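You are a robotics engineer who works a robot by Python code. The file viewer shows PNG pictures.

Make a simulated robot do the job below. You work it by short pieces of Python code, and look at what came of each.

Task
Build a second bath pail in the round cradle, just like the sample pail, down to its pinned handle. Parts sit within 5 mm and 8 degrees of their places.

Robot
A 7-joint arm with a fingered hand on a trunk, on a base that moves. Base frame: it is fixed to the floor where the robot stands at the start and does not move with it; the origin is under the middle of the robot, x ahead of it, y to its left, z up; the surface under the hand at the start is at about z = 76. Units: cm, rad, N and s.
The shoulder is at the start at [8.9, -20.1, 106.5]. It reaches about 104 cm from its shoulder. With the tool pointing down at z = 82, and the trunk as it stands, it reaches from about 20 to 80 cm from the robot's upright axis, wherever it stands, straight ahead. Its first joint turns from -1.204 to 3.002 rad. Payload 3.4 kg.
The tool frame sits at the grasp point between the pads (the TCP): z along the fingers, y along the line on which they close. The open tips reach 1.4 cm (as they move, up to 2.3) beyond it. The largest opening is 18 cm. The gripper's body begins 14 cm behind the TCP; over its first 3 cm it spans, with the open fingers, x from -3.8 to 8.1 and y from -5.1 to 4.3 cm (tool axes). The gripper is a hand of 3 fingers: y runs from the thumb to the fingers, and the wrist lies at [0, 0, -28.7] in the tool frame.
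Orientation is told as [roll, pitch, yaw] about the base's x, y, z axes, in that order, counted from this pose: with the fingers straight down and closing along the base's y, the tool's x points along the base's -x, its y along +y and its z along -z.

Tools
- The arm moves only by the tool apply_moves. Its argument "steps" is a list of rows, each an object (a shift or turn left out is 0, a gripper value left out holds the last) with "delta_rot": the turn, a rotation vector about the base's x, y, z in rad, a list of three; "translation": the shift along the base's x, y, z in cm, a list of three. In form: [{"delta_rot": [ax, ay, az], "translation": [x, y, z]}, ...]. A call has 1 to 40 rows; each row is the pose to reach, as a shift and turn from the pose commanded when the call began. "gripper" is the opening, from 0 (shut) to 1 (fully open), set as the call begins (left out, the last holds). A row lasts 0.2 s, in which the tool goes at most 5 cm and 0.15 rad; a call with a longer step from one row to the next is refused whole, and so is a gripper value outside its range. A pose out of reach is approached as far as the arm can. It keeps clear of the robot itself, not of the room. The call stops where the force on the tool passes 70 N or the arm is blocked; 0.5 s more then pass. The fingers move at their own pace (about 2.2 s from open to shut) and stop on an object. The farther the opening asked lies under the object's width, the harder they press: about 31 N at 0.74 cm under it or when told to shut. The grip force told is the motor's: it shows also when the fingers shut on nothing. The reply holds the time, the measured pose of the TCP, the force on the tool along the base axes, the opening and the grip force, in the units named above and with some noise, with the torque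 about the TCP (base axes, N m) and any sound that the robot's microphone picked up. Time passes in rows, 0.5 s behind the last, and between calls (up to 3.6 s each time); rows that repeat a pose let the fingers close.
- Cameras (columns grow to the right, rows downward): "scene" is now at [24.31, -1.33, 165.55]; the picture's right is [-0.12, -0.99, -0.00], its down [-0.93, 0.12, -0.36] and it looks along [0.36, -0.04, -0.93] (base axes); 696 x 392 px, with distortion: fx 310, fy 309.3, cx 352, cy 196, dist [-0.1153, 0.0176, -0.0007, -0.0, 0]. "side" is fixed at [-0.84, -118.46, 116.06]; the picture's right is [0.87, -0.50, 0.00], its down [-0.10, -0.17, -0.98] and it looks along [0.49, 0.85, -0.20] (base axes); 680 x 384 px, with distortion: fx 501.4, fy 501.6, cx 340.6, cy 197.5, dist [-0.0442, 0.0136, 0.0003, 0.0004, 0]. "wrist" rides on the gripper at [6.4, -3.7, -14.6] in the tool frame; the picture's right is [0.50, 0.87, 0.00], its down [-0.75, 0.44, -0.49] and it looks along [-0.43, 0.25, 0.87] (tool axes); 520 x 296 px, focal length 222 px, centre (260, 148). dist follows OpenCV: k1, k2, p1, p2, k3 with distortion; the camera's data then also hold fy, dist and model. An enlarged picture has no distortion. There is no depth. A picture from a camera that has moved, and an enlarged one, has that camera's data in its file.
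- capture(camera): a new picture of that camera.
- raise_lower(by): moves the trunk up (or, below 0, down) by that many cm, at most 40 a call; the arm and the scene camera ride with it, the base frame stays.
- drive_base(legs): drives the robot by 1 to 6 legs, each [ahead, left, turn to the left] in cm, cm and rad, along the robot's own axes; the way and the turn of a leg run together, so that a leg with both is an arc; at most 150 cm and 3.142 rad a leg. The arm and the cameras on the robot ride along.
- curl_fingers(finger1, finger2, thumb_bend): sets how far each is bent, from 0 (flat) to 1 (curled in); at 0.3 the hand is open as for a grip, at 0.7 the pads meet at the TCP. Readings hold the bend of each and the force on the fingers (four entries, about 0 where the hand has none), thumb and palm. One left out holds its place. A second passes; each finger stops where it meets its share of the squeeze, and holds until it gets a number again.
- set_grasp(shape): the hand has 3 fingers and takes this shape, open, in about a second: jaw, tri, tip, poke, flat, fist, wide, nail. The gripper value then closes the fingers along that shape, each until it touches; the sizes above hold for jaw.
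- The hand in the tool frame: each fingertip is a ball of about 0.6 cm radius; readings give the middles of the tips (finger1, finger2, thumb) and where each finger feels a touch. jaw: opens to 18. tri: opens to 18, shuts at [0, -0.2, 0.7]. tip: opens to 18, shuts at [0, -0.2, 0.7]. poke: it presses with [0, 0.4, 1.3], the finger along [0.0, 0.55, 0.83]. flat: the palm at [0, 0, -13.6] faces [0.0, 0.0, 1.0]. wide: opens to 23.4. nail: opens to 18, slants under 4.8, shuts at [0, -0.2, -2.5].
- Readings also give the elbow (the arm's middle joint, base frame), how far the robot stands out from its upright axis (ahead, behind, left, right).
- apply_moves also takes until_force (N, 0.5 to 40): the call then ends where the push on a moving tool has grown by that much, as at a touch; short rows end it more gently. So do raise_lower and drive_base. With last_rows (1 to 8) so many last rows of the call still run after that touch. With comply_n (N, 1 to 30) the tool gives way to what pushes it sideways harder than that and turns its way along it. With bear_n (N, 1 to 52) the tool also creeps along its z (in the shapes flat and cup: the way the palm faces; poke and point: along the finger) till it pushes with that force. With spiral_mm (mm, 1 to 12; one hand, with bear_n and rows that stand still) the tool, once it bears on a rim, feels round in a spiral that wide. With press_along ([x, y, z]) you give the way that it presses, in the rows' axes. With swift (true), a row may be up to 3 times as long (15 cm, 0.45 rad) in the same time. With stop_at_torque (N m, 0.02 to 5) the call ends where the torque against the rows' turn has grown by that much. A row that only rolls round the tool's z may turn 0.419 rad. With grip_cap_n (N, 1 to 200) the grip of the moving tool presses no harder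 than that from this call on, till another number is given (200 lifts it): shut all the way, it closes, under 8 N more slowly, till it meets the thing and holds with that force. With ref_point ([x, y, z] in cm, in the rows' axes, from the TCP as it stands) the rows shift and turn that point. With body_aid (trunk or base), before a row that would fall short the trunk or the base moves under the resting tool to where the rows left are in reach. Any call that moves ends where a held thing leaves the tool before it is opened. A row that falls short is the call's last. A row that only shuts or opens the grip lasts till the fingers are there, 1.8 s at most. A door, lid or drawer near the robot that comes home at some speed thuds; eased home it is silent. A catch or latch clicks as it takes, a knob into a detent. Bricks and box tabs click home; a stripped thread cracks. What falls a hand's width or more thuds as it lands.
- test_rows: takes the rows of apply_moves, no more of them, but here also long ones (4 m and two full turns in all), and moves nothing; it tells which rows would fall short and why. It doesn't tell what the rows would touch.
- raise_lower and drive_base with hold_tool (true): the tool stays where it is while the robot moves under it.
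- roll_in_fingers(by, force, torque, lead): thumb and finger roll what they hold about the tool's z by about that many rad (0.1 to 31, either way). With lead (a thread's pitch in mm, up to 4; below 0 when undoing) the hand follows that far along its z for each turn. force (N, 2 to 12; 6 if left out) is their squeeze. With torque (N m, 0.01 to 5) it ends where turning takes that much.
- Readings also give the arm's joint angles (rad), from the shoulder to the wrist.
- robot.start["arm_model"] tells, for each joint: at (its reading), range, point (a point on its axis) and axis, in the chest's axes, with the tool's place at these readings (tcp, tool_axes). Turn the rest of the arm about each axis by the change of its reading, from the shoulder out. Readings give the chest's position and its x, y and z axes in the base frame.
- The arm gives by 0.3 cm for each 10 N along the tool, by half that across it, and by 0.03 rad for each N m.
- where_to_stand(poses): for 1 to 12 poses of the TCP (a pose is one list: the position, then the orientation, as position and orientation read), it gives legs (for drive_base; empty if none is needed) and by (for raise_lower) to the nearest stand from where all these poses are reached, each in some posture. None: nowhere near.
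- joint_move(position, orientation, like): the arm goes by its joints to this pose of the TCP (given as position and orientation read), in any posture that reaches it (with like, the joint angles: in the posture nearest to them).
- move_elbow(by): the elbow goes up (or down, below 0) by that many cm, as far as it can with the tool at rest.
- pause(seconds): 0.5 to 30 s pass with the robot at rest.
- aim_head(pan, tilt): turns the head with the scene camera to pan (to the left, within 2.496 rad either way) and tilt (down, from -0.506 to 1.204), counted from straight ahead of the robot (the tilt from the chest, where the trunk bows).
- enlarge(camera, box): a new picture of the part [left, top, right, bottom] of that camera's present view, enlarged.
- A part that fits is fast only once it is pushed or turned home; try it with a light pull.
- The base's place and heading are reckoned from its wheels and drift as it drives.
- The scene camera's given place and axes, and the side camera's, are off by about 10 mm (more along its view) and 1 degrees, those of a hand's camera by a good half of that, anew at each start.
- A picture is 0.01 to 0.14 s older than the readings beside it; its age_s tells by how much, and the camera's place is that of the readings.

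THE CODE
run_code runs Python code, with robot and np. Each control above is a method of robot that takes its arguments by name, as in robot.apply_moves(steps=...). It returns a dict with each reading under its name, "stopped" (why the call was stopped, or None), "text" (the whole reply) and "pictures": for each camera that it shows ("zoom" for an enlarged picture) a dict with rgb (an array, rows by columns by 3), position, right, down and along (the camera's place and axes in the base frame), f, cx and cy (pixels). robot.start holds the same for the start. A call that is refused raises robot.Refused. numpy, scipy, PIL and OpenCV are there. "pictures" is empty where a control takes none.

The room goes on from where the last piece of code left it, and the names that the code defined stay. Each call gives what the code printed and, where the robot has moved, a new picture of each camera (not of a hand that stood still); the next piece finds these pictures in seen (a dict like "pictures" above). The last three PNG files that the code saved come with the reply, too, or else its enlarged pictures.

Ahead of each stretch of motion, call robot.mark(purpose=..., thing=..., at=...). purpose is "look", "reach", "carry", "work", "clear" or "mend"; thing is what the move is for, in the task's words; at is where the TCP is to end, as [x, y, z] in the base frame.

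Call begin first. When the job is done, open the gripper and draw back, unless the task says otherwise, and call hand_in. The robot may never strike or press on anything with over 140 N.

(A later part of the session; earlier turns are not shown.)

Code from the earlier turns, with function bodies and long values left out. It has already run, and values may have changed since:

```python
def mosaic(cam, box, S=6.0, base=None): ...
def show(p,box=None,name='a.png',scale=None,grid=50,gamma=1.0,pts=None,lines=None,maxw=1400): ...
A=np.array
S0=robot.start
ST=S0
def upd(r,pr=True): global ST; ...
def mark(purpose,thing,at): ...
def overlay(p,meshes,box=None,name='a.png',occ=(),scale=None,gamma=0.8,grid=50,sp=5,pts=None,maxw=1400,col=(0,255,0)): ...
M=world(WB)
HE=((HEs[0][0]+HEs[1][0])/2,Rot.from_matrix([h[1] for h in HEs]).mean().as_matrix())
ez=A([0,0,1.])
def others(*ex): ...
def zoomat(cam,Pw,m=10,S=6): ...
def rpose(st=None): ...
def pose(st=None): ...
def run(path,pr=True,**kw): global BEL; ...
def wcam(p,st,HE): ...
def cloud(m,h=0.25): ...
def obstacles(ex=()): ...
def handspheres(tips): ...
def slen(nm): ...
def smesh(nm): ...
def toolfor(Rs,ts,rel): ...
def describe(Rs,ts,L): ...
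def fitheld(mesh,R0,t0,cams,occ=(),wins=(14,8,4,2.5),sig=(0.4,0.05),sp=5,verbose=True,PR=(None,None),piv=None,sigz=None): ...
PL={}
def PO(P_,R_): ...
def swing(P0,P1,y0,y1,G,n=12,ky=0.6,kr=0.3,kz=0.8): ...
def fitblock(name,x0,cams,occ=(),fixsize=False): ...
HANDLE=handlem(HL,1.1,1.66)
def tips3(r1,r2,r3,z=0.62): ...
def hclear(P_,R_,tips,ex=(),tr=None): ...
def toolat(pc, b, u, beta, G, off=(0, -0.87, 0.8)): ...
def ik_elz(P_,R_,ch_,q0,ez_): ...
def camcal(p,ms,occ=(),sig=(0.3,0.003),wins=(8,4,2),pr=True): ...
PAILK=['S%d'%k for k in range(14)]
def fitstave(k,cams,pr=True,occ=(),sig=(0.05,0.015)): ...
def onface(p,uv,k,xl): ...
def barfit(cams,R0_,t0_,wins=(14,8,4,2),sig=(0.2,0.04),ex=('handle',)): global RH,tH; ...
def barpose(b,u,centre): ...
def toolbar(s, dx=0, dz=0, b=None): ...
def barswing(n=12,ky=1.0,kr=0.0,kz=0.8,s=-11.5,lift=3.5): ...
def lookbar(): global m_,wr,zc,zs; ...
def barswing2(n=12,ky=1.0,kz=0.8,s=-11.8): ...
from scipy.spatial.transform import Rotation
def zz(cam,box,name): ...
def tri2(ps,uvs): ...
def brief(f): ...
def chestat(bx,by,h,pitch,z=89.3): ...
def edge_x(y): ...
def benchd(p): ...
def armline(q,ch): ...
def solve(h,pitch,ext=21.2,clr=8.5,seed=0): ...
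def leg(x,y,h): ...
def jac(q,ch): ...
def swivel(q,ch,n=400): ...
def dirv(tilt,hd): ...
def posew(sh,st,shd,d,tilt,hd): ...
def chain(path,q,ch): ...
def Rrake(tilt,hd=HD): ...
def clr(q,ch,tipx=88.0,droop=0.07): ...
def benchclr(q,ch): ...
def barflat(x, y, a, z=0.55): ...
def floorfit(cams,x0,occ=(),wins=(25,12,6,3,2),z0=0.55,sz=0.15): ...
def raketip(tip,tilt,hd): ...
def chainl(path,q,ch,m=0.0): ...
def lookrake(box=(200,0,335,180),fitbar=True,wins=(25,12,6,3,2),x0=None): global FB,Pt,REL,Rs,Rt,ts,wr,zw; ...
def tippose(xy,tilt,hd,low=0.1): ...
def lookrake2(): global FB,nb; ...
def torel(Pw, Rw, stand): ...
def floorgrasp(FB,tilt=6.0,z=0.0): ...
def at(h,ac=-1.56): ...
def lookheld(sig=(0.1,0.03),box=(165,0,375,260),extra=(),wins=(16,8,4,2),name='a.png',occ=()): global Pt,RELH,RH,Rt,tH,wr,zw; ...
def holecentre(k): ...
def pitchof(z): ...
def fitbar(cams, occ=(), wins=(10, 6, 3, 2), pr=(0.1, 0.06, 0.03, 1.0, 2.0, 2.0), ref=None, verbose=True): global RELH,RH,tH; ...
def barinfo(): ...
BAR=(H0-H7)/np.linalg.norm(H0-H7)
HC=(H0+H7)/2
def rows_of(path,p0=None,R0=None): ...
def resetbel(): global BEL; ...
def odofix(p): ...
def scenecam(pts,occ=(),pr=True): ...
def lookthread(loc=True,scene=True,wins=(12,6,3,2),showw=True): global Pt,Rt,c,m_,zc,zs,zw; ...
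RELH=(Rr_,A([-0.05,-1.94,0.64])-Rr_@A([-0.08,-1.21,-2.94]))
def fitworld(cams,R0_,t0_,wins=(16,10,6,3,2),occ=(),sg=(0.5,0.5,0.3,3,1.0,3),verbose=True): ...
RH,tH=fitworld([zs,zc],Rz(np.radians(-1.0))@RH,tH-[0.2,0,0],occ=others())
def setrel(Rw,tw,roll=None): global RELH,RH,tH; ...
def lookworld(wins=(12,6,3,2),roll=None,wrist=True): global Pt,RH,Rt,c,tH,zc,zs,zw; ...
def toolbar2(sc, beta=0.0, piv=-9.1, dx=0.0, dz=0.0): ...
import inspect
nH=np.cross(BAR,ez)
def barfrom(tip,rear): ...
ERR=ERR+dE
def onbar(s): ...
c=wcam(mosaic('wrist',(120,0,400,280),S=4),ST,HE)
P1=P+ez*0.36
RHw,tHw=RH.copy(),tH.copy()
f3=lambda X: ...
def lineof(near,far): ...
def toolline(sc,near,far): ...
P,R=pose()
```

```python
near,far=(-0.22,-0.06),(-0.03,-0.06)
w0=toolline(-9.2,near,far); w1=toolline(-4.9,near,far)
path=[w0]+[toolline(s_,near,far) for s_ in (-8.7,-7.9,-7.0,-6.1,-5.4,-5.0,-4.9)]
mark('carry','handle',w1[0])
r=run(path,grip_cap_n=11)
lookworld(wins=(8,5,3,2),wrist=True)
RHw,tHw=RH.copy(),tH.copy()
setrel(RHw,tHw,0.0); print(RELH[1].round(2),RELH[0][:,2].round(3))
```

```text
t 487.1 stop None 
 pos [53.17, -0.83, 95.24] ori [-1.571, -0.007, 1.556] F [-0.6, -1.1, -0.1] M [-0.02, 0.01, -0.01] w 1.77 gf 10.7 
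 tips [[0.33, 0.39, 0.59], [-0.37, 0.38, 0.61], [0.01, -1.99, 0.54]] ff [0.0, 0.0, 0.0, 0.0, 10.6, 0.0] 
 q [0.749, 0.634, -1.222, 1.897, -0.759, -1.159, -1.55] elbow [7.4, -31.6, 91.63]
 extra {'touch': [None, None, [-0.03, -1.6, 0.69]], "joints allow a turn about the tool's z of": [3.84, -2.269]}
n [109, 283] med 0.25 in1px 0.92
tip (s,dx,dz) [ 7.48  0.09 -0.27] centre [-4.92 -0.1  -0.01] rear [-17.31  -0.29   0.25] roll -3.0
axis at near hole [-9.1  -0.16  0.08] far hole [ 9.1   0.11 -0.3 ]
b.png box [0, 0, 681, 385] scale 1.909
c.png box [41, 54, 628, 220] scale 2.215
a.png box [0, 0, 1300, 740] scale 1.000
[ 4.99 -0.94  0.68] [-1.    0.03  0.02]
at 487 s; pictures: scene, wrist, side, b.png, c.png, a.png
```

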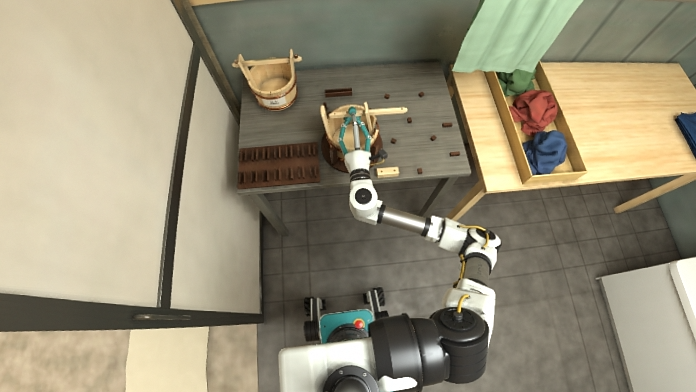

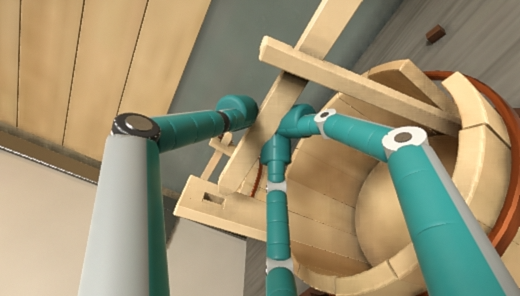

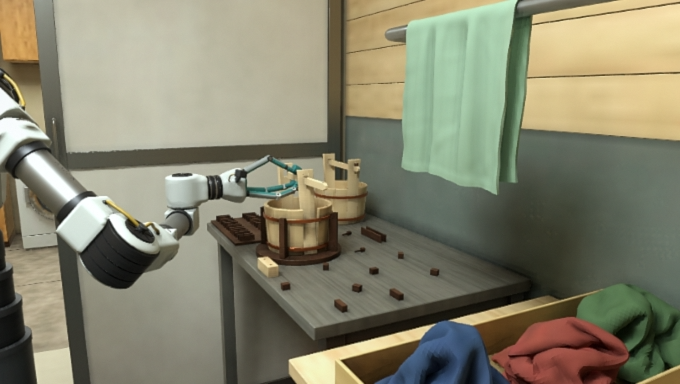

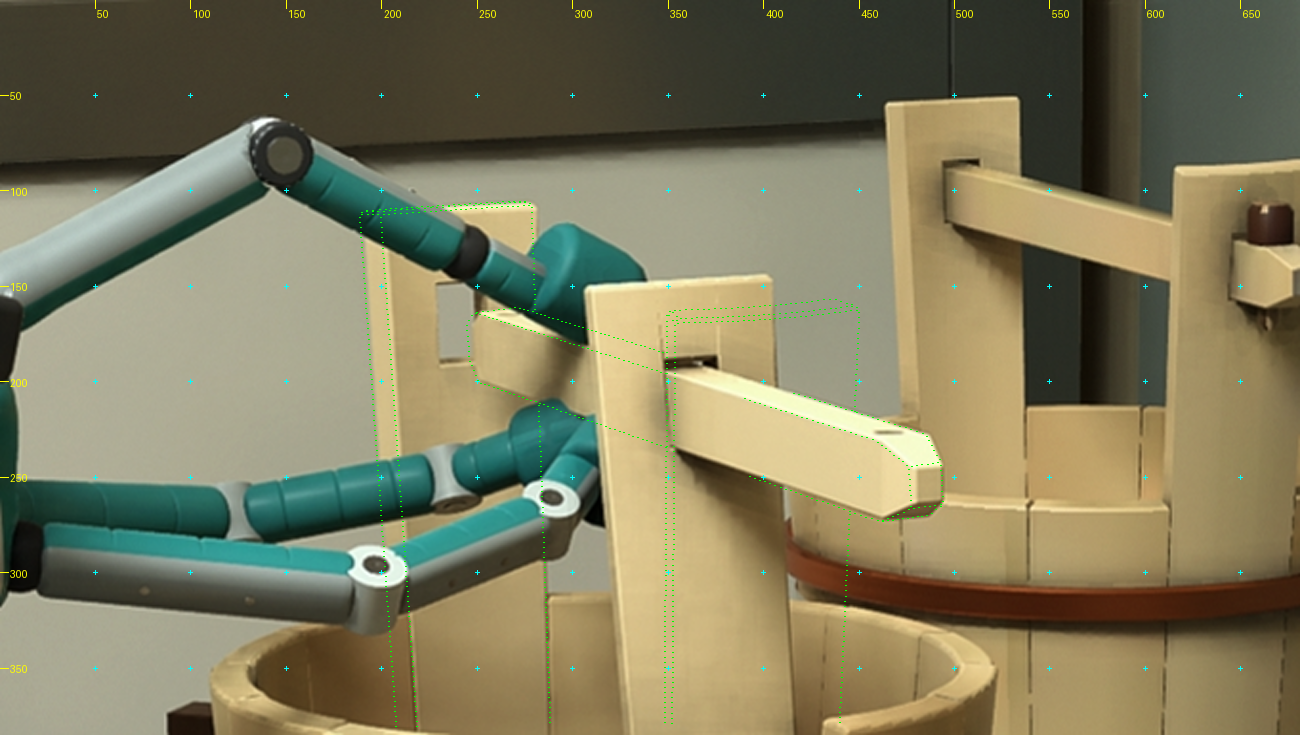

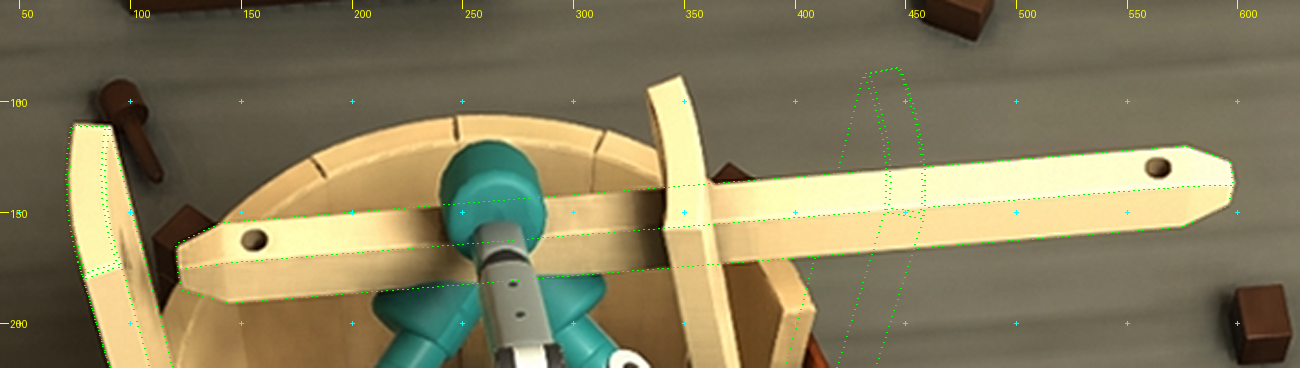

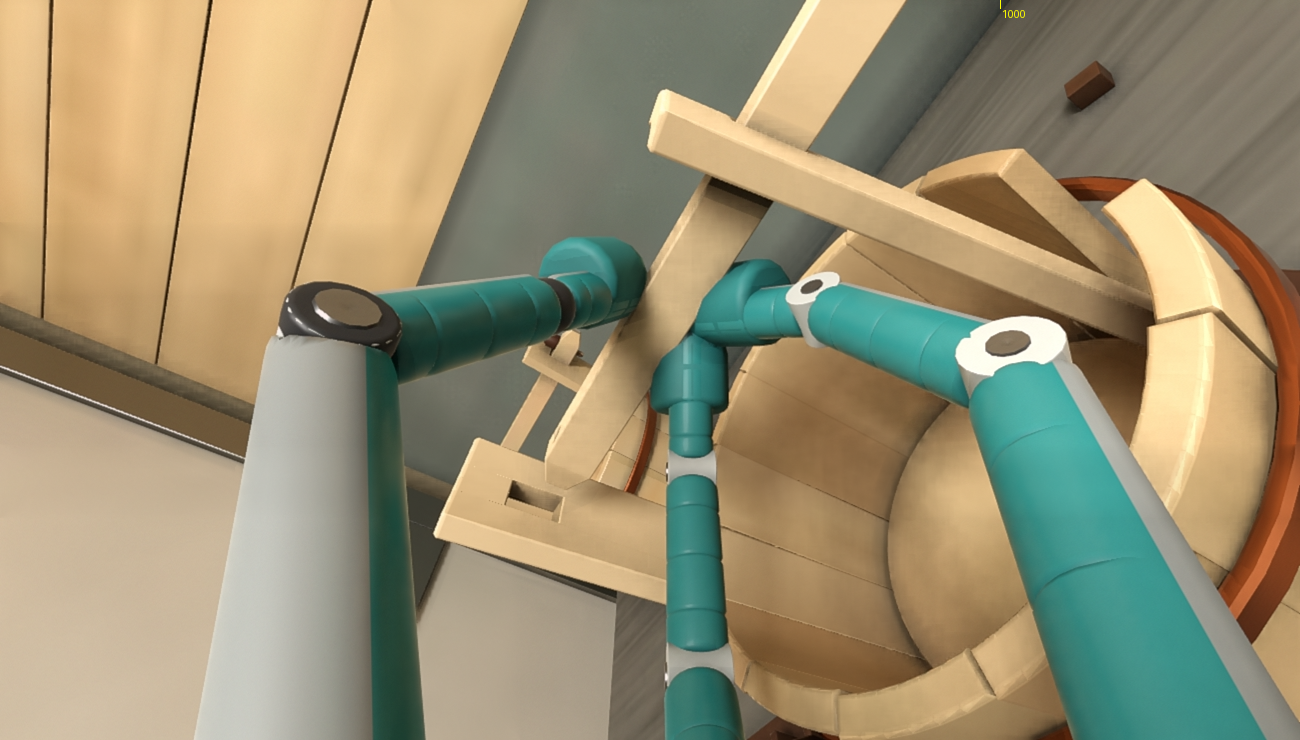

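```python
allv=np.concatenate([M[f'S{k}'].V for k in range(14)])
zs2=zoomat('side',allv,14)
ms=[M[f'S{k}'] for k in (5,6,7,8,9)]
show(zs2,name='b.png',maxw=1300,grid=1000,gamma=1.0)
zc2=scenecam(allv,occ=[HANDLE.moved(RH,tH).V][0],pr=False)
show(zc2,name='c.png',maxw=1300,grid=1000,gamma=1.0)
c=wcam(mosaic('wrist',(250,20,520,296),S=4),ST,HE)
overlay(c,[M[f'S{k}'] for k in (5,6,8,9)],name='a.png',maxw=1100,gamma=1.0,grid=1000)
```

```text
b.png box [0, 0, 681, 730] scale 1.370
Traceback (most recent call last):
  File "code267", line 5, in <module>
    zc2=scenecam(allv,occ=[HANDLE.moved(RH,tH).V][0],pr=False)
  File "code243", line 8, in scenecam
    return camcal(p,[M[k] for k in STATIC+PAILK],occ=occ,sig=(0.5,0.005),wins=(14,8,4,2),pr=pr)
  File "code148", line 4, in camcal
    x=efit(lambda x:[(adj(p,x),ms,oc)],np.zeros(6),wins,prior=lambda x:np.r_[x[:3]/sig[0],x[3:]/sig[1]],sp=5,verbose=pr)
AttributeError: 'numpy.ndarray' object has no attribute 'V'
at 487 s; pictures: b.png
```

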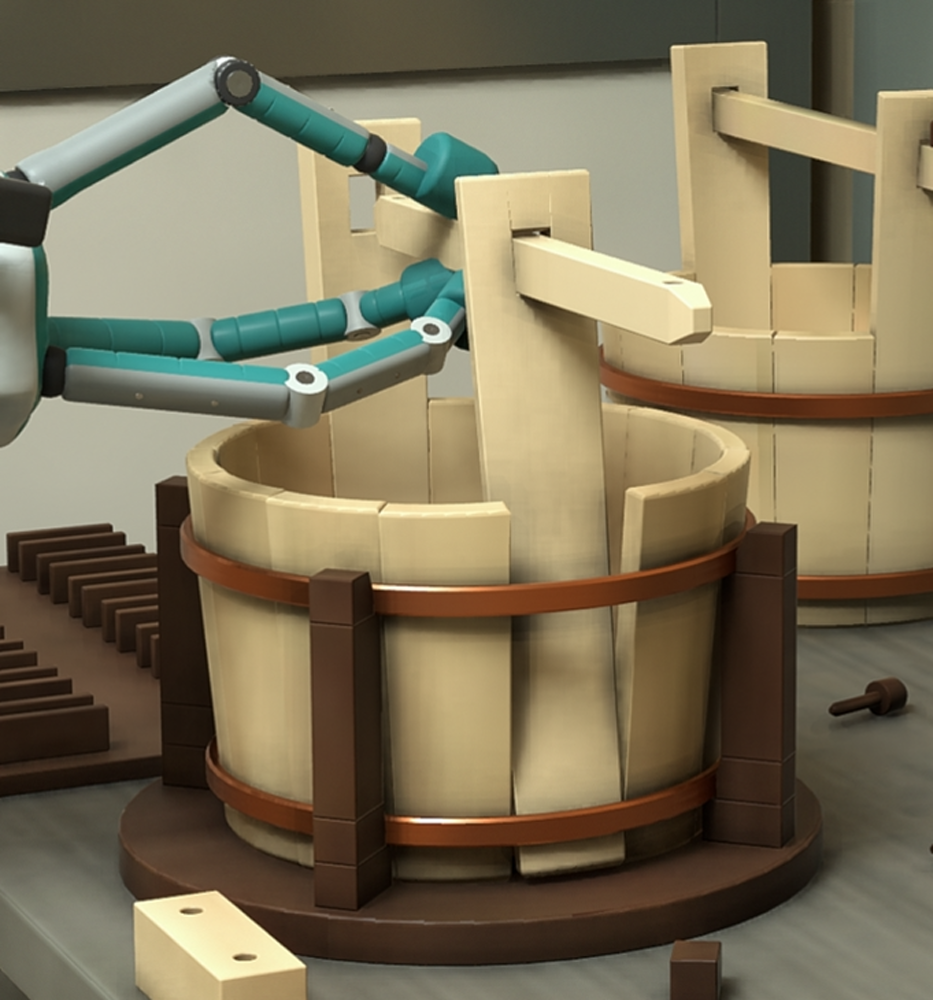

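```python
hm=HANDLE.moved(RH,tH)
_keep=PAILK[:]
print(PAILK, brief(fitstave))
zc2=scenecam(allv,occ=[hm],pr=False)
show(zc2,name='c.png',maxw=1300,grid=1000,gamma=1.0)
c=wcam(mosaic('wrist',(250,20,520,296),S=4),ST,HE)
overlay(c,[M[f'S{k}'] for k in (5,6,8,9)],name='a.png',maxw=1100,gamma=1.0,grid=1000)
overlay(zs2,[M[f'S{k}'] for k in (5,6,8,9)],name='b.png',maxw=1100,gamma=1.0,grid=1000)
```

```text
fitstave (k, cams, pr=True, occ=(), sig=(0.05, 0.015)) PL k [] =>('nm', 'R_'); =>t_; fitheld smesh nm () ('R_', 't_') cams others S%d k % () list occ () + (6, 3, 2) sig 0.02 (0, 0, 2.0) False ('occ', 'wins', 'sig', 'sigz', 'piv', 'verbose') () =>('R_', 't_'); ('nm', 'R_') t_ PL k =>None; smesh nm () .moved ('R_', 't_') () M S%d k % =>None; pr ? print describe ('R_', 't_') slen nm () () () RET; RET;

['S0', 'S1', 'S2', 'S3', 'S4', 'S5', 'S6', 'S7', 'S8', 'S9', 'S10', 'S11', 'S12', 'S13'] None
c.png box [0, 0, 723, 611] scale 1.637
a.png box [0, 0, 1080, 1104] scale 0.906
b.png box [0, 0, 681, 730] scale 1.370
at 487 s; pictures: c.png, a.png, b.png
```

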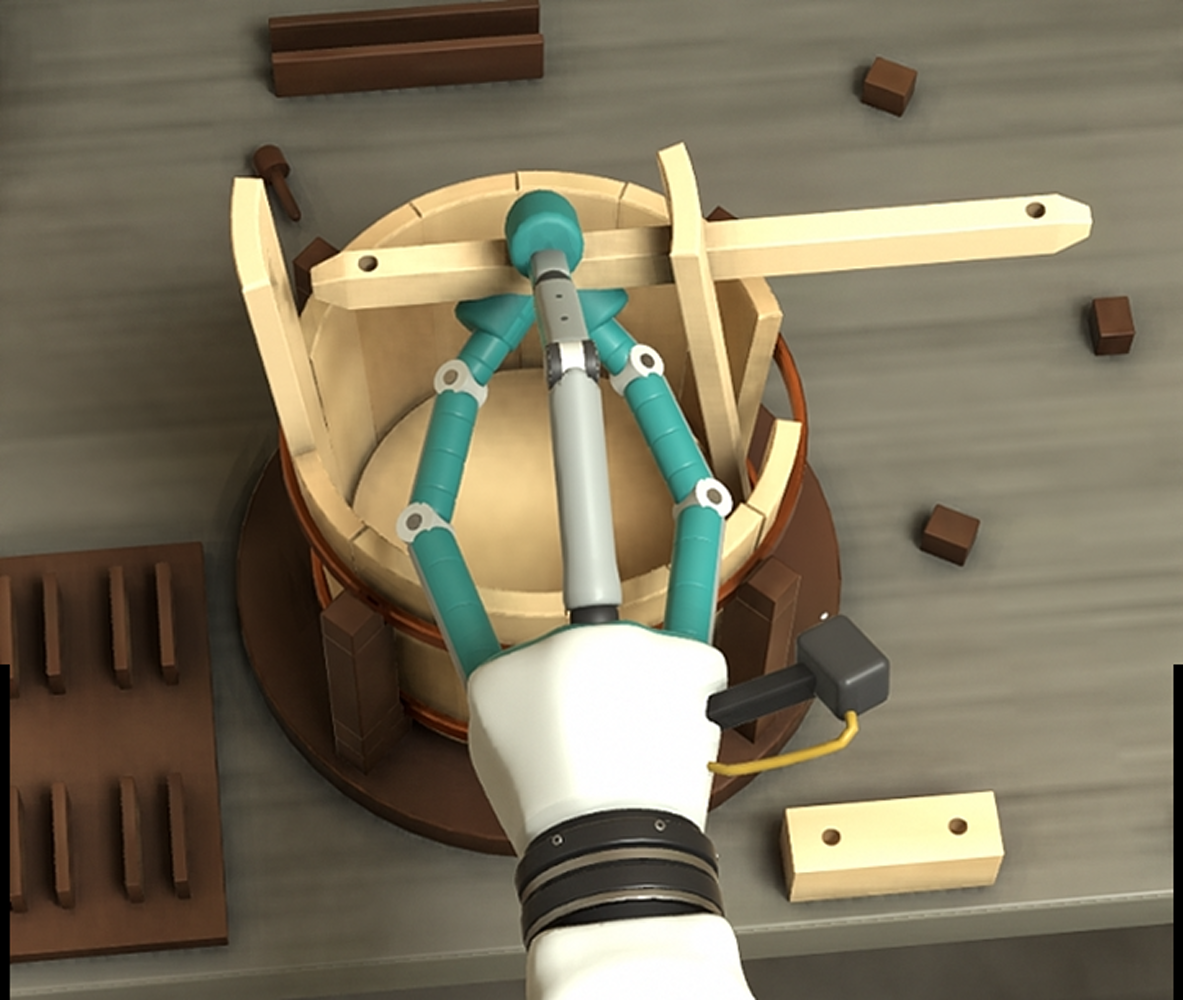

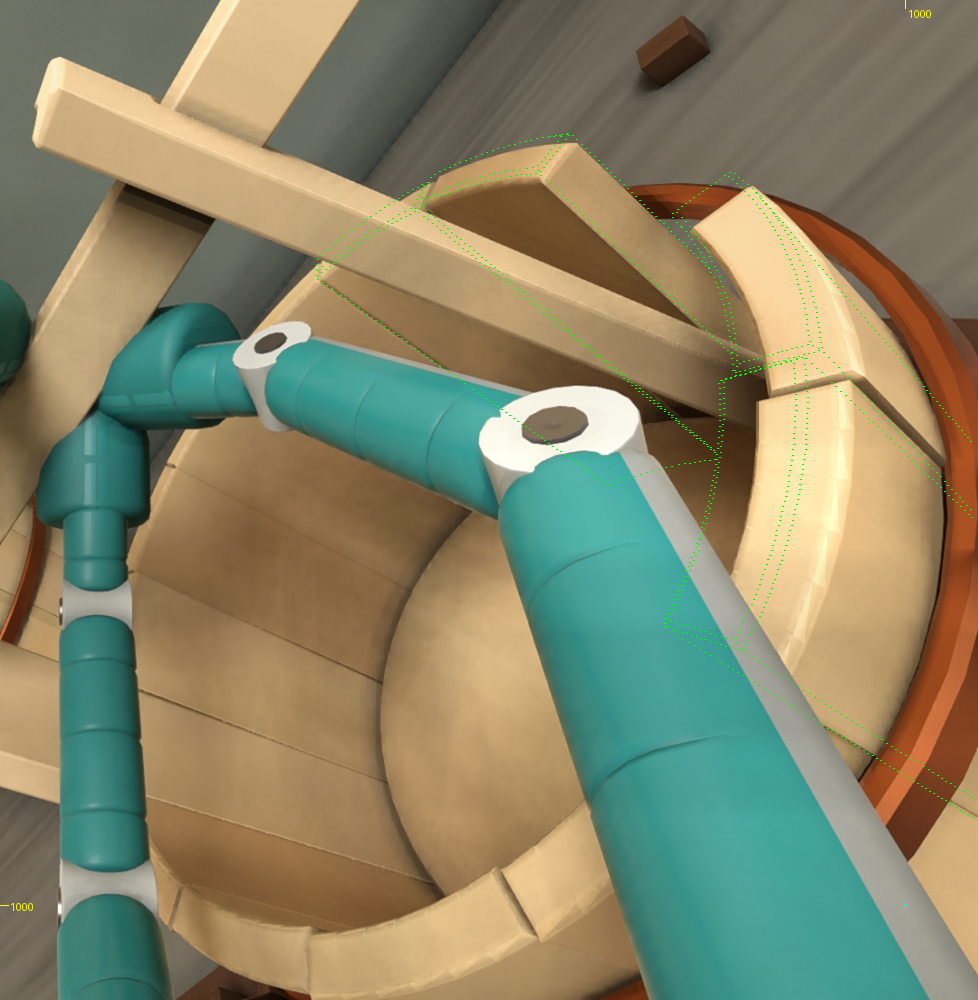

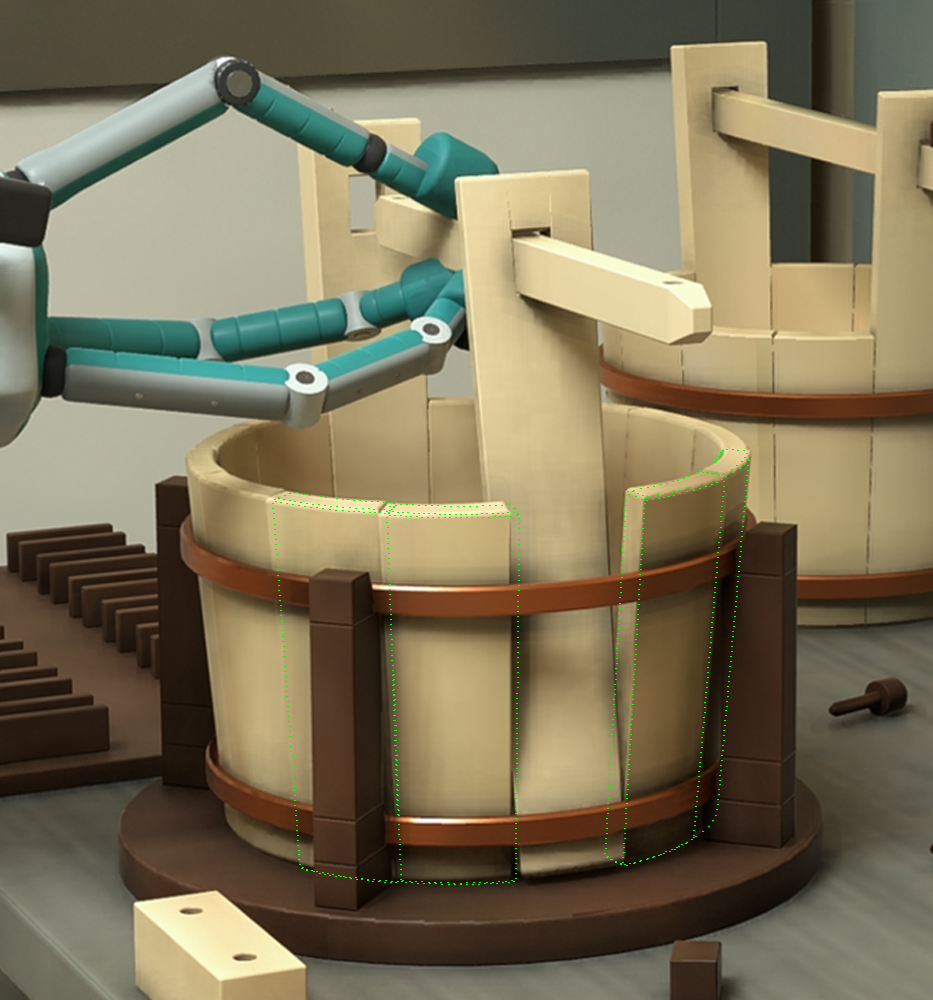

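```python
import copy
PL_ok=copy.deepcopy(PL); M_ok={k:M[k] for k in PAILK}
nm7,R7,t7=PL[7]
print(nm7,f3(t7),describe(R7,t7,slen(nm7)))
piv=HC+BAR*-7.6; piv[2]=79.5
Q=Rotation.from_rotvec(np.cross(ez,BAR)*np.radians(14.5)).as_matrix()
PL[7]=(nm7,Q@R7,piv+Q@(t7-piv)); M['S7']=smesh(nm7).moved(PL[7][1],PL[7][2])
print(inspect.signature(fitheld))
R_,t_=fitheld(smesh(nm7),PL[7][1],PL[7][2],[zs2,zc2],occ=others('S7')+[hm],wins=(14,10,6,3,2),sig=(0.3,0.04),sigz=0.2,piv=(0,0,2.0),verbose=True)
PL[7]=(nm7,R_,t_); M['S7']=smesh(nm7).moved(R_,t_)
print(describe(R_,t_,slen(nm7)), f3(holecentre(7)))
for k in (5,6,8,9):
    print(k,'was',describe(PL[k][1],PL[k][2],slen(PL[k][0])))
    fitstave(k,[zs2,zc2],occ=[hm],sig=(0.1,0.03))
overlay(zs2,[M[f'S{k}'] for k in (6,7,8)],name='b.png',maxw=1100,gamma=1.0,grid=1000)
overlay(zc2,[M[f'S{k}'] for k in (6,7,8)],box=(300,60,560,420),name='c.png',maxw=800,gamma=1.0,grid=1000)
```

```text
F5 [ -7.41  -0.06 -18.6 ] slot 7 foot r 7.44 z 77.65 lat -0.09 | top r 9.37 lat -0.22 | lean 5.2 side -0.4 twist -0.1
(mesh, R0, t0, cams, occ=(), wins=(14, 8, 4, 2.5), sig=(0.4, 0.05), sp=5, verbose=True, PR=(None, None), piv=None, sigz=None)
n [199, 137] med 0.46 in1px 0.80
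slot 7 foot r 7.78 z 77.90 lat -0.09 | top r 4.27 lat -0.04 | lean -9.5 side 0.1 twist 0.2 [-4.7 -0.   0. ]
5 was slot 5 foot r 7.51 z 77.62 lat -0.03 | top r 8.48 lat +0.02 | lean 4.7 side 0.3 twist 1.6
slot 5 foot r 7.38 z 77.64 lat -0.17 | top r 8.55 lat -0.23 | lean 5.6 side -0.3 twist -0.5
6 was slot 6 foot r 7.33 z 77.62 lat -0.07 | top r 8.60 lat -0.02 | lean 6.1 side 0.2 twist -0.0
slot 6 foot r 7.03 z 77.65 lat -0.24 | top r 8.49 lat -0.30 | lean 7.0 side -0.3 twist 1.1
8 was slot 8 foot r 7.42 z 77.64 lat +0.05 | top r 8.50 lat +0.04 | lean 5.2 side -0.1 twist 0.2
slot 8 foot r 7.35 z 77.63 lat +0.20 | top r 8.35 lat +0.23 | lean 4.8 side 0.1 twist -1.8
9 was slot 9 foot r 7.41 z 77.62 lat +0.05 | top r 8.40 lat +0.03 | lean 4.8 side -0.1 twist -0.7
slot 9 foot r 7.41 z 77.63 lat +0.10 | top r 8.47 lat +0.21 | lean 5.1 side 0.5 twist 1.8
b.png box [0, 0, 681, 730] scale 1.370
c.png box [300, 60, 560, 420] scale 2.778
at 487 s; pictures: b.png, c.png
```

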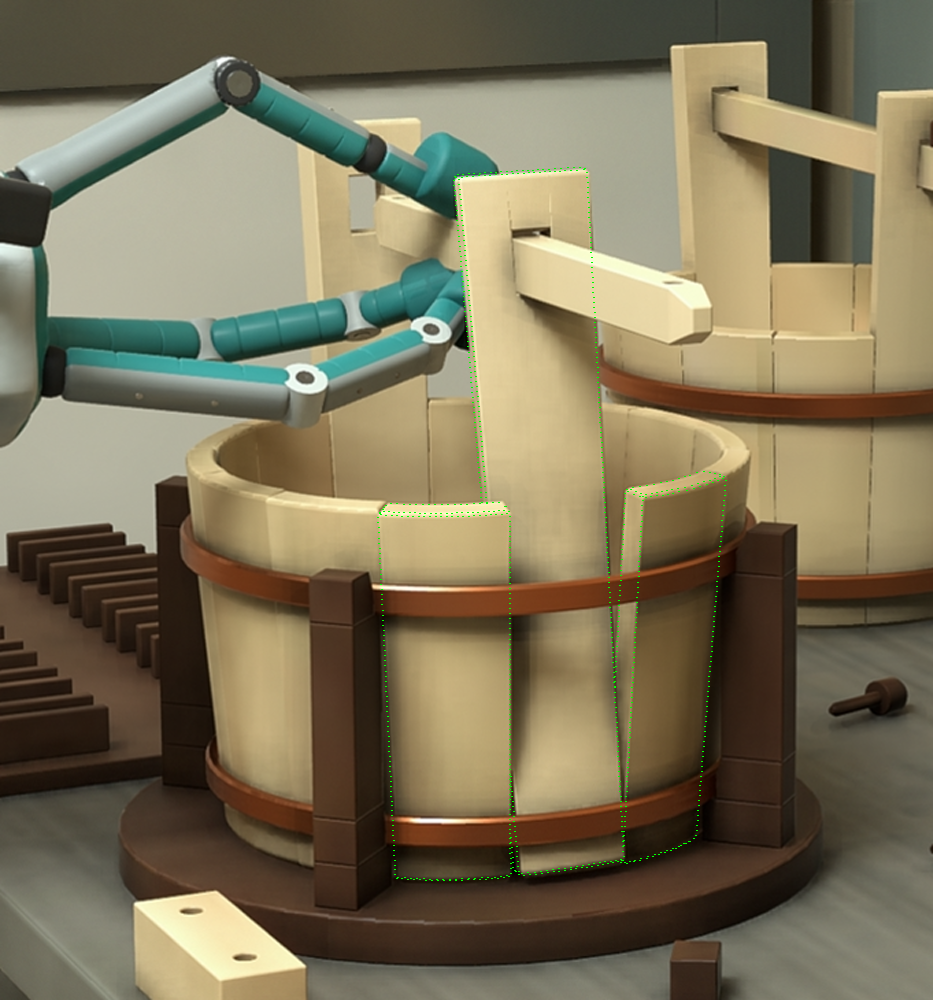

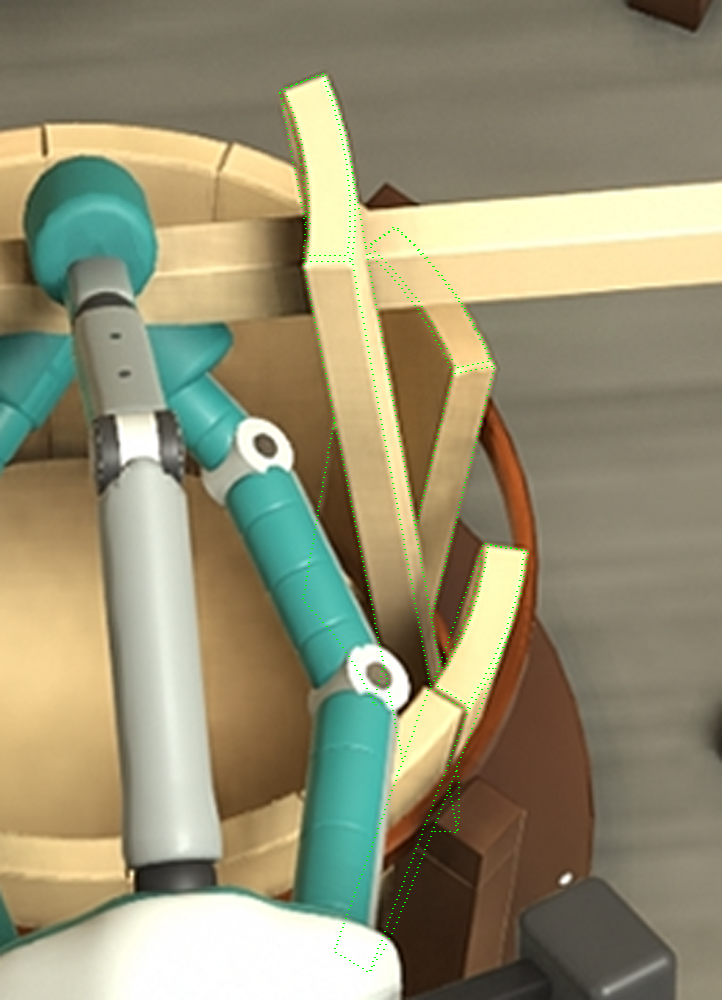

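```python
print(brief(handspheres))
tips0=A(ST['fingertips']); print(ST['bend'])
def tipsr(r1,tips=None):
    t=(tips0 if tips is None else tips).copy(); t[0]=[r1*np.cos(np.pi/6),r1*0.5,0.7]; return t
for r1 in (0.6,3,5,7,8.5):
    S=handspheres(tipsr(r1)); print(r1,S[:27:4].round(1).tolist())
```

```text
handspheres (tips) =>S; fingerpts tips () =>f; range 3 () =>i; np .linspace 0 1 9 () =>('t', 'S'); .append np .r_ ('f', 'i') [] ('t', 'f') i 1 + [] ('f', 'i') [] - * + (0.85, 0.75, 0.65) i [] [] () (-17.5, -20, -23, -26) =>('z', 'S'); .append 0 0 z 4.6 () range 0 360 40 () =>('a', 'S'); .append 3.2 np .cos np .radians a () () * 3.2 np .sin np .radians a () () * -14.8 1.4 () S (5.3, -4.4, -15, 2.2) (6.4, -3.7, -15.3, 2.2) += =>S; np .array S () RET;

None
[0.7, 0.7, 0.63]
0.6 [[2.6, 1.5, -13.6, 0.8], [3.9, 2.3, -10.3, 0.8], [5.2, 3.0, -7.0, 0.8], [4.4, 2.5, -5.1, 0.8], [3.2, 1.9, -2.6, 0.8], [2.3, 1.4, -1.3, 0.6], [1.1, 0.7, 0.0, 0.6]]
3 [[2.6, 1.5, -13.6, 0.8], [4.2, 2.4, -10.4, 0.8], [5.8, 3.3, -7.2, 0.8], [5.2, 3.0, -5.3, 0.8], [4.5, 2.6, -2.8, 0.8], [3.9, 2.3, -1.5, 0.6], [3.0, 1.8, -0.0, 0.6]]
5 [[2.6, 1.5, -13.6, 0.8], [4.3, 2.5, -10.5, 0.8], [6.1, 3.5, -7.3, 0.8], [5.9, 3.4, -5.5, 0.8], [5.7, 3.3, -3.0, 0.8], [5.3, 3.1, -1.6, 0.6], [4.6, 2.7, -0.1, 0.6]]
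7 [[2.6, 1.5, -13.6, 0.8], [4.5, 2.6, -10.5, 0.8], [6.3, 3.7, -7.4, 0.8], [6.5, 3.7, -5.6, 0.8], [6.7, 3.9, -3.2, 0.8], [6.6, 3.8, -1.7, 0.6], [6.2, 3.6, -0.1, 0.6]]
8.5 [[2.6, 1.5, -13.6, 0.8], [4.5, 2.6, -10.6, 0.8], [6.5, 3.7, -7.5, 0.8], [6.9, 4.0, -5.7, 0.8], [7.4, 4.3, -3.3, 0.8], [7.5, 4.3, -1.8, 0.6], [7.4, 4.3, -0.1, 0.6]]
at 487 s; pictures: none, as the robot has not moved
```

```python
from scipy.spatial import cKDTree
def surfpts(m,step=0.15):
    out=[]
    V=m.V
    for f in m.F:
        a,b,c_=V[f[0]],V[f[1]],V[f[2]]
        n=int(max(np.linalg.norm(b-a),np.linalg.norm(c_-a),np.linalg.norm(c_-b))/step)+1
        u,v=np.meshgrid(np.linspace(0,1,n+1),np.linspace(0,1,n+1)); k=(u+v)<=1
        out.append(a+u[k][:,None]*(b-a)+v[k][:,None]*(c_-a))
    return np.concatenate(out)
print([a for a in dir(M['S7']) if not a.startswith('__')])
print(brief(obstacles))
```

```text
['V', 'faces', 'moved', 'name', 'use']
obstacles (ex=()) =>P; =>N; M .items () =>('k', 'm'); ('k', 'ex') ? id m () _cl ? m cloud m () _cl id m () =>None; P .append _cl id m () [] 1 [] () ('N', 'k') len P -1 [] () * += =>N; cKDTree np .concatenate P () () N RET;

None
at 487 s; pictures: none, as the robot has not moved
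```

```python
P,R=pose()
# hand position consistent with the bar fit
print(P, rpose()[0]+ERR, f3(P))
C7=cloud(M['S7'])
pv=HC+BAR*-7.5; pv[2]=79.3
def S7at(lean):
    Q=Rotation.from_rotvec(np.cross(ez,BAR)*np.radians(-9.5-lean)).as_matrix()
    return (C7-pv)@Q.T+pv
def gap7(r1,lean,P_=None,R_=None):
    P_=P if P_ is None else P_; R_=R if R_ is None else R_
    S=handspheres(tipsr(r1))[:27]; rad=np.repeat((0.85,0.72,0.58),9)
    X=S[:,:3]@R_.T+P_
    d,j=cKDTree(S7at(lean)).query(X); d=d-rad; a=d.argmin()
    return d[a],S[a,:3]
for lean in (-9.5,-6,-3,0,2.5,4,5.2):
    lo=None
    for r1 in np.arange(0.5,10,0.1):
        g,sp=gap7(r1,lean)
        if g<=0: break
    print(lean,round(r1,1),'bend',round(0.7-(r1-0.6)/22.5,3),sp.round(1),hclear(P,R,tipsr(r1),ex=('S7',)))
```

```text
[52.58 -2.24 95.33] [52.34 -1.97 95.36] [ 0.08 -0.8  -0.92]
-9.5 3.6 bend 0.567 [ 4.1  2.4 -1.1] (np.float64(1.78), 'S5', np.float64(14.53))
-6 4.9 bend 0.509 [ 5.1  2.9 -1.2] (np.float64(1.62), 'S5', np.float64(14.53))
-3 6.0 bend 0.46 [ 5.8  3.4 -1.3] (np.float64(1.37), 'S5', np.float64(14.53))
0 7.1 bend 0.411 [ 6.5  3.7 -0.9] (np.float64(1.14), 'S6', np.float64(14.41))
2.5 7.8 bend 0.38 [ 6.9  4.  -1. ] (np.float64(0.88), 'S6', np.float64(14.21))
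4 8.3 bend 0.358 [ 7.3  4.2 -1. ] (np.float64(0.71), 'S6', np.float64(14.06))
5.2 8.6 bend 0.344 [ 7.5  4.3 -1. ] (np.float64(0.64), 'S6', np.float64(13.97))
at 487 s; pictures: none, as the robot has not moved
```

```python
mark('mend','tall stave',P)
r=upd(robot.curl_fingers(finger1=0.49,finger2=0.705,thumb_bend=0.70))
print(ST['bend'])
def lookall(lean_guess=None,wrist=True):
    global zs2,zc2,RH,tH,hm
    hm=HANDLE.moved(RH,tH)
    zs2=zoomat('side',allv,14); zc2=scenecam(np.r_[allv,hm.V],occ=[hm],pr=False)
    nm7,R7,t7=PL[7]
    if lean_guess is not None:
        rad=-BAR; cur=np.degrees(np.arcsin(R7[:,2]@rad))
        Q=Rotation.from_rotvec(np.cross(ez,BAR)*np.radians(cur-lean_guess)).as_matrix()
        R7,t7=Q@R7,pv+Q@(t7-pv)
    R_,t_=fitheld(smesh(nm7),R7,t7,[zs2,zc2],occ=others('S7')+[hm],wins=(16,10,6,3,2),sig=(0.3,0.04),sigz=0.2,piv=(0,0,2.0),verbose=True)
    PL[7]=(nm7,R_,t_); M['S7']=smesh(nm7).moved(R_,t_)
    print(describe(R_,t_,slen(nm7)), f3(holecentre(7)))
    Rr,tr_=pose()[1]@RELH[0],pose()[0]+pose()[1]@RELH[1]
    RH,tH=fitworld([zs2,zc2],Rr,tr_,wins=(10,6,3,2),occ=others()); barinfo()
    hm=HANDLE.moved(RH,tH)
    overlay(zs2,[M['S7'],hm],name='b.png',maxw=1100,gamma=1.0,grid=1000)
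    overlay(zc2,[M['S7'],hm],name='c.png',maxw=1100,gamma=1.0,grid=1000)
    if wrist:
        c=wcam(mosaic('wrist',(0,0,520,296),S=2.5),ST,HE); show(c,name='a.png',maxw=1300,grid=1000)
lookall(-5)
```

```text
t 488.3 stop None 
 pos [53.16, -0.85, 95.24] ori [-1.57, -0.008, 1.557] F [-0.7, -0.2, -0.5] M [-0.03, -0.06, -0.02] w 2.94 gf 3.8 
 tips [[2.43, 1.49, 0.87], [-0.56, 0.3, 0.73], [-0.03, -2.2, 1.01]] ff [0.1, 4.3, 0.0, 0.0, 3.6, 0.1] 
 q [0.749, 0.635, -1.22, 1.897, -0.759, -1.157, -1.546] elbow [7.44, -31.46, 91.38]
 extra {'mean force': [-0.06, -0.37, -0.4], 'touch': [None, [-0.57, -0.15, 0.7], [0.0, -1.74, 1.08]]}
[0.6, 0.7, 0.66]
n [199, 75] med 0.39 in1px 0.76
slot 7 foot r 8.81 z 78.29 lat -0.66 | top r 5.33 lat +0.02 | lean -9.3 side 1.8 twist 1.5 [-5.81 -0.04  0.  ]
n [140, 280] med 0.22 in1px 0.92
tip (s,dx,dz) [ 7.46  0.18 -0.15] centre [-4.93  0.33  0.06] rear [-17.33   0.49   0.26] roll -1.2
axis at near hole [-9.1   0.39  0.13] far hole [ 9.1   0.16 -0.17]
b.png box [0, 0, 681, 730] scale 1.370
c.png box [0, 0, 725, 612] scale 1.517
a.png box [0, 0, 1300, 740] scale 1.000
at 488 s; pictures: scene, wrist, side, b.png, c.png, a.png
```

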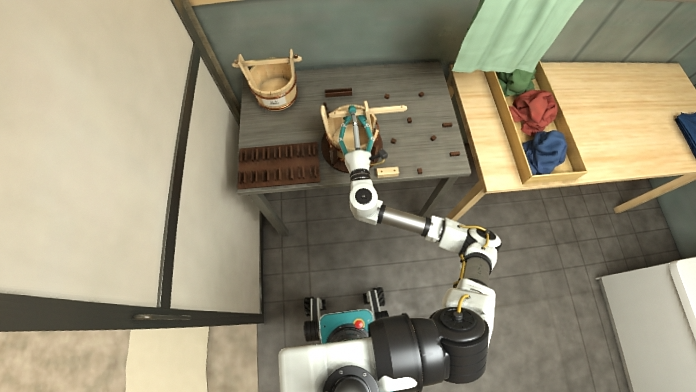

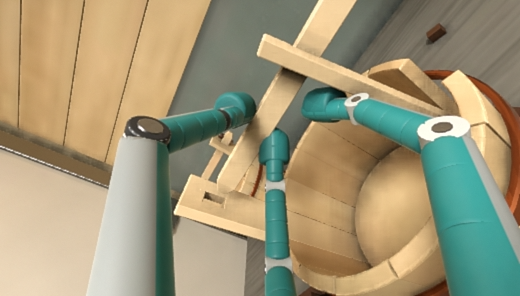

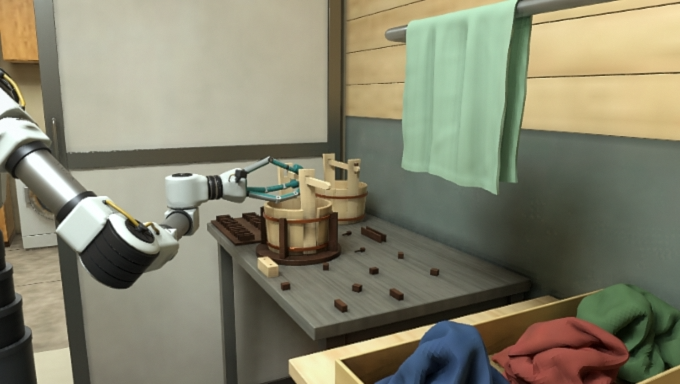

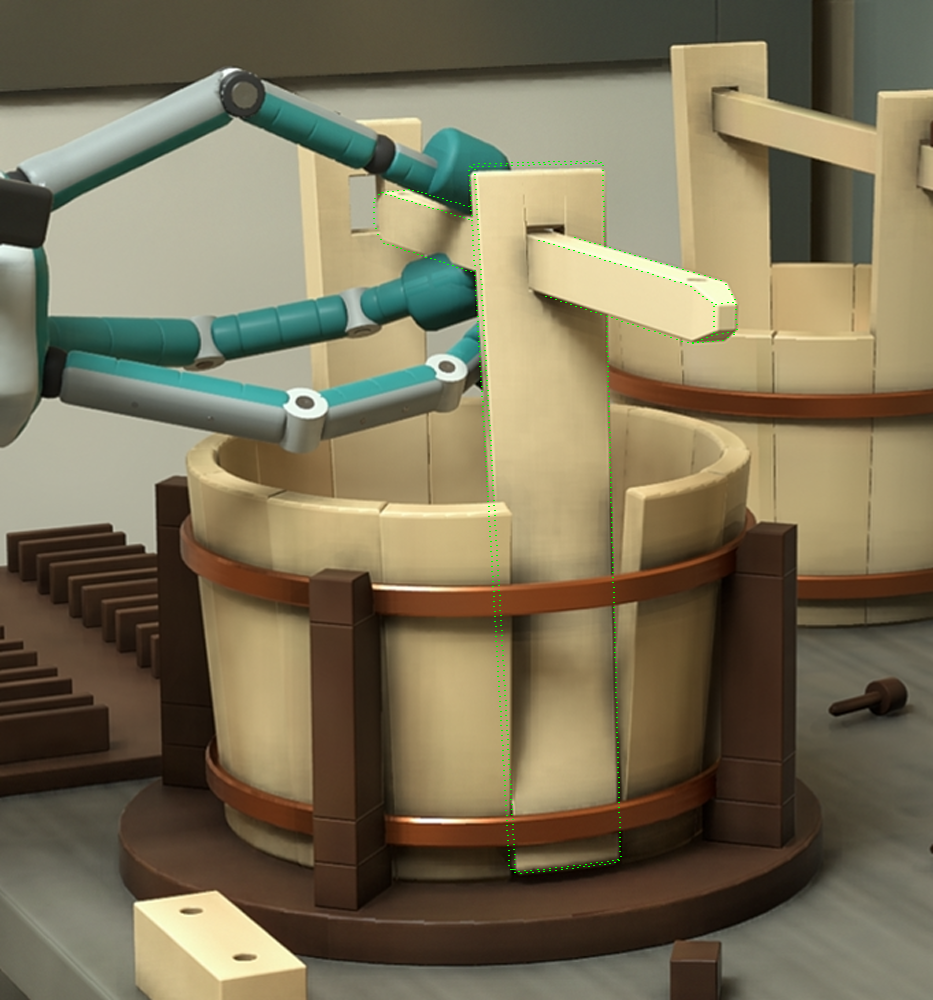

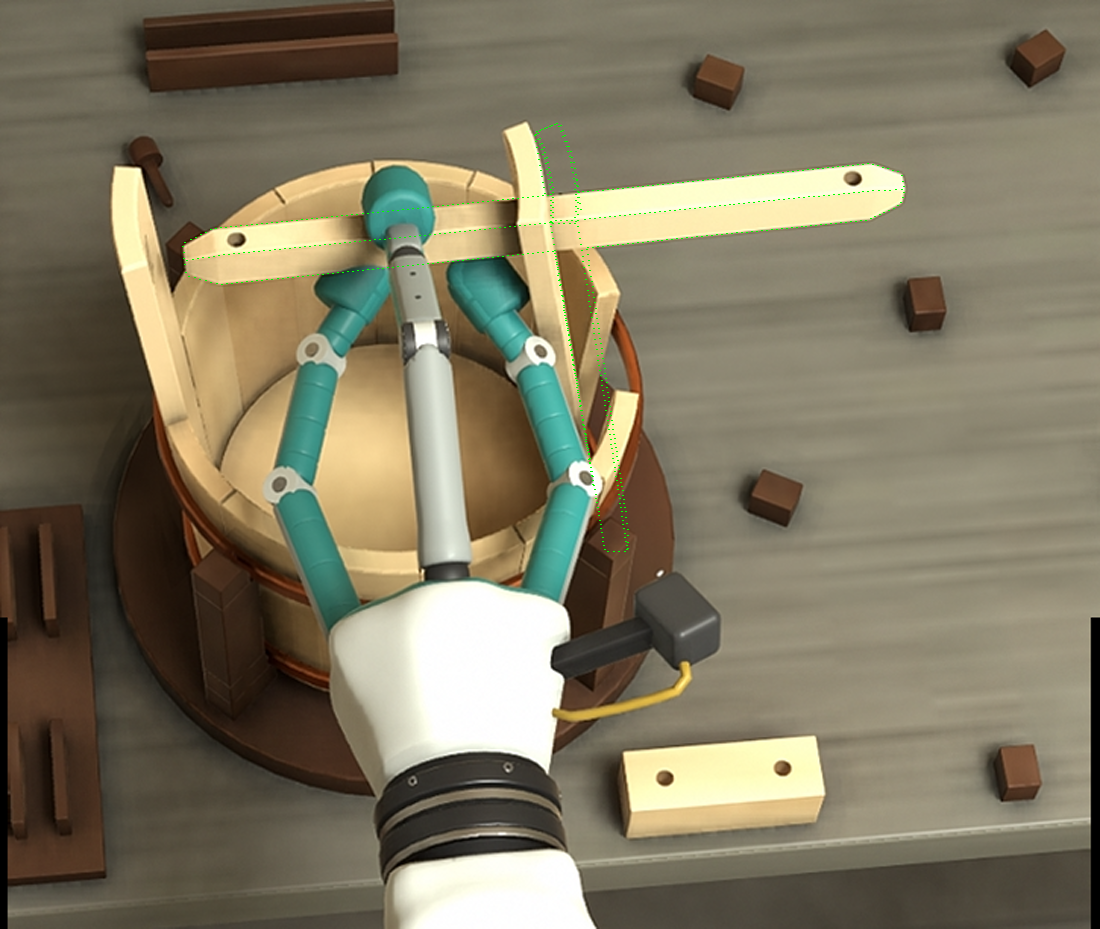

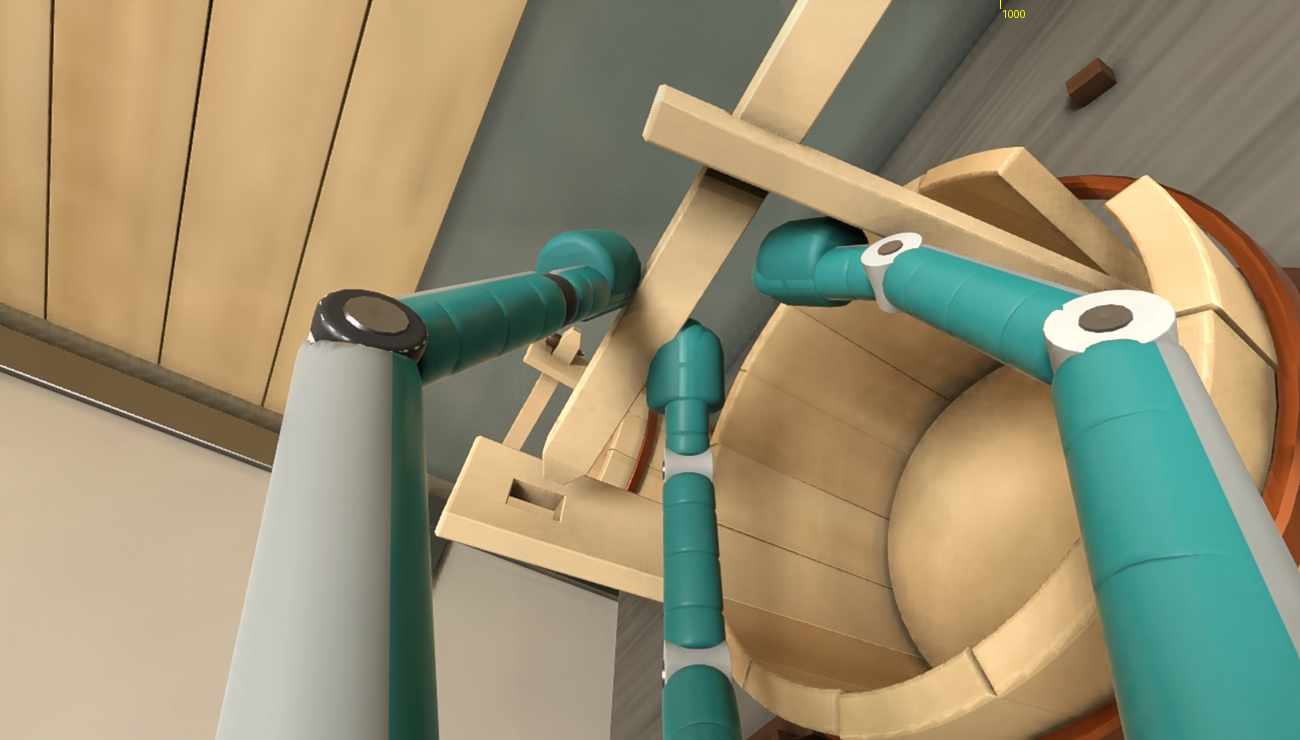

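```python
print(ST['text'])
r_=robot.capture(camera='wrist'); print(r_['text'])
c=wcam(mosaic('wrist',(280,50,440,150),S=6),ST,HE); show(c,name='a.png',maxw=1100,grid=1000)
PL[7]=(nm7,R_,t_)
```

```text
clock: 488.3
position: [53.16, -0.85, 95.24]
orientation: [-1.57, -0.008, 1.557]
wrist_force: [-0.7, -0.2, -0.5]
mean force: [-0.06, -0.37, -0.4]
moment: [-0.03, -0.06, -0.02]
grip_width: 2.94
finger_force: 3.8
shape: fingers
bend: [0.6, 0.7, 0.66]
finger forces: [0.1, 4.3, 0.0, 0.0, 3.6, 0.1]
fingertips: [[2.43, 1.49, 0.87], [-0.56, 0.3, 0.73], [-0.03, -2.2, 1.01]]
touch: [-, [-0.57, -0.15, 0.7], [0.0, -1.74, 1.08]]
joint angles: [0.749, 0.635, -1.22, 1.897, -0.759, -1.157, -1.546]
elbow: [7.44, -31.46, 91.38]
trunk travel left (down, up): [-27.6, 26.6]
robot x, y, heading: [-18.78, 8.52, 0.008]
stands out: [73.6, 28.3, 25.9, 48.5]
chest position: [-15.24, 8.38, 116.95]
chest axes: [[0.9952, 0.0073, -0.0973], [-0.007, 1.0, 0.0038], [0.0974, -0.0031, 0.9952]]
head pan, tilt: [-0.122, 1.196]
taken
a.png box [0, 0, 960, 600] scale 1.146
at 488 s; pictures: a.png
```

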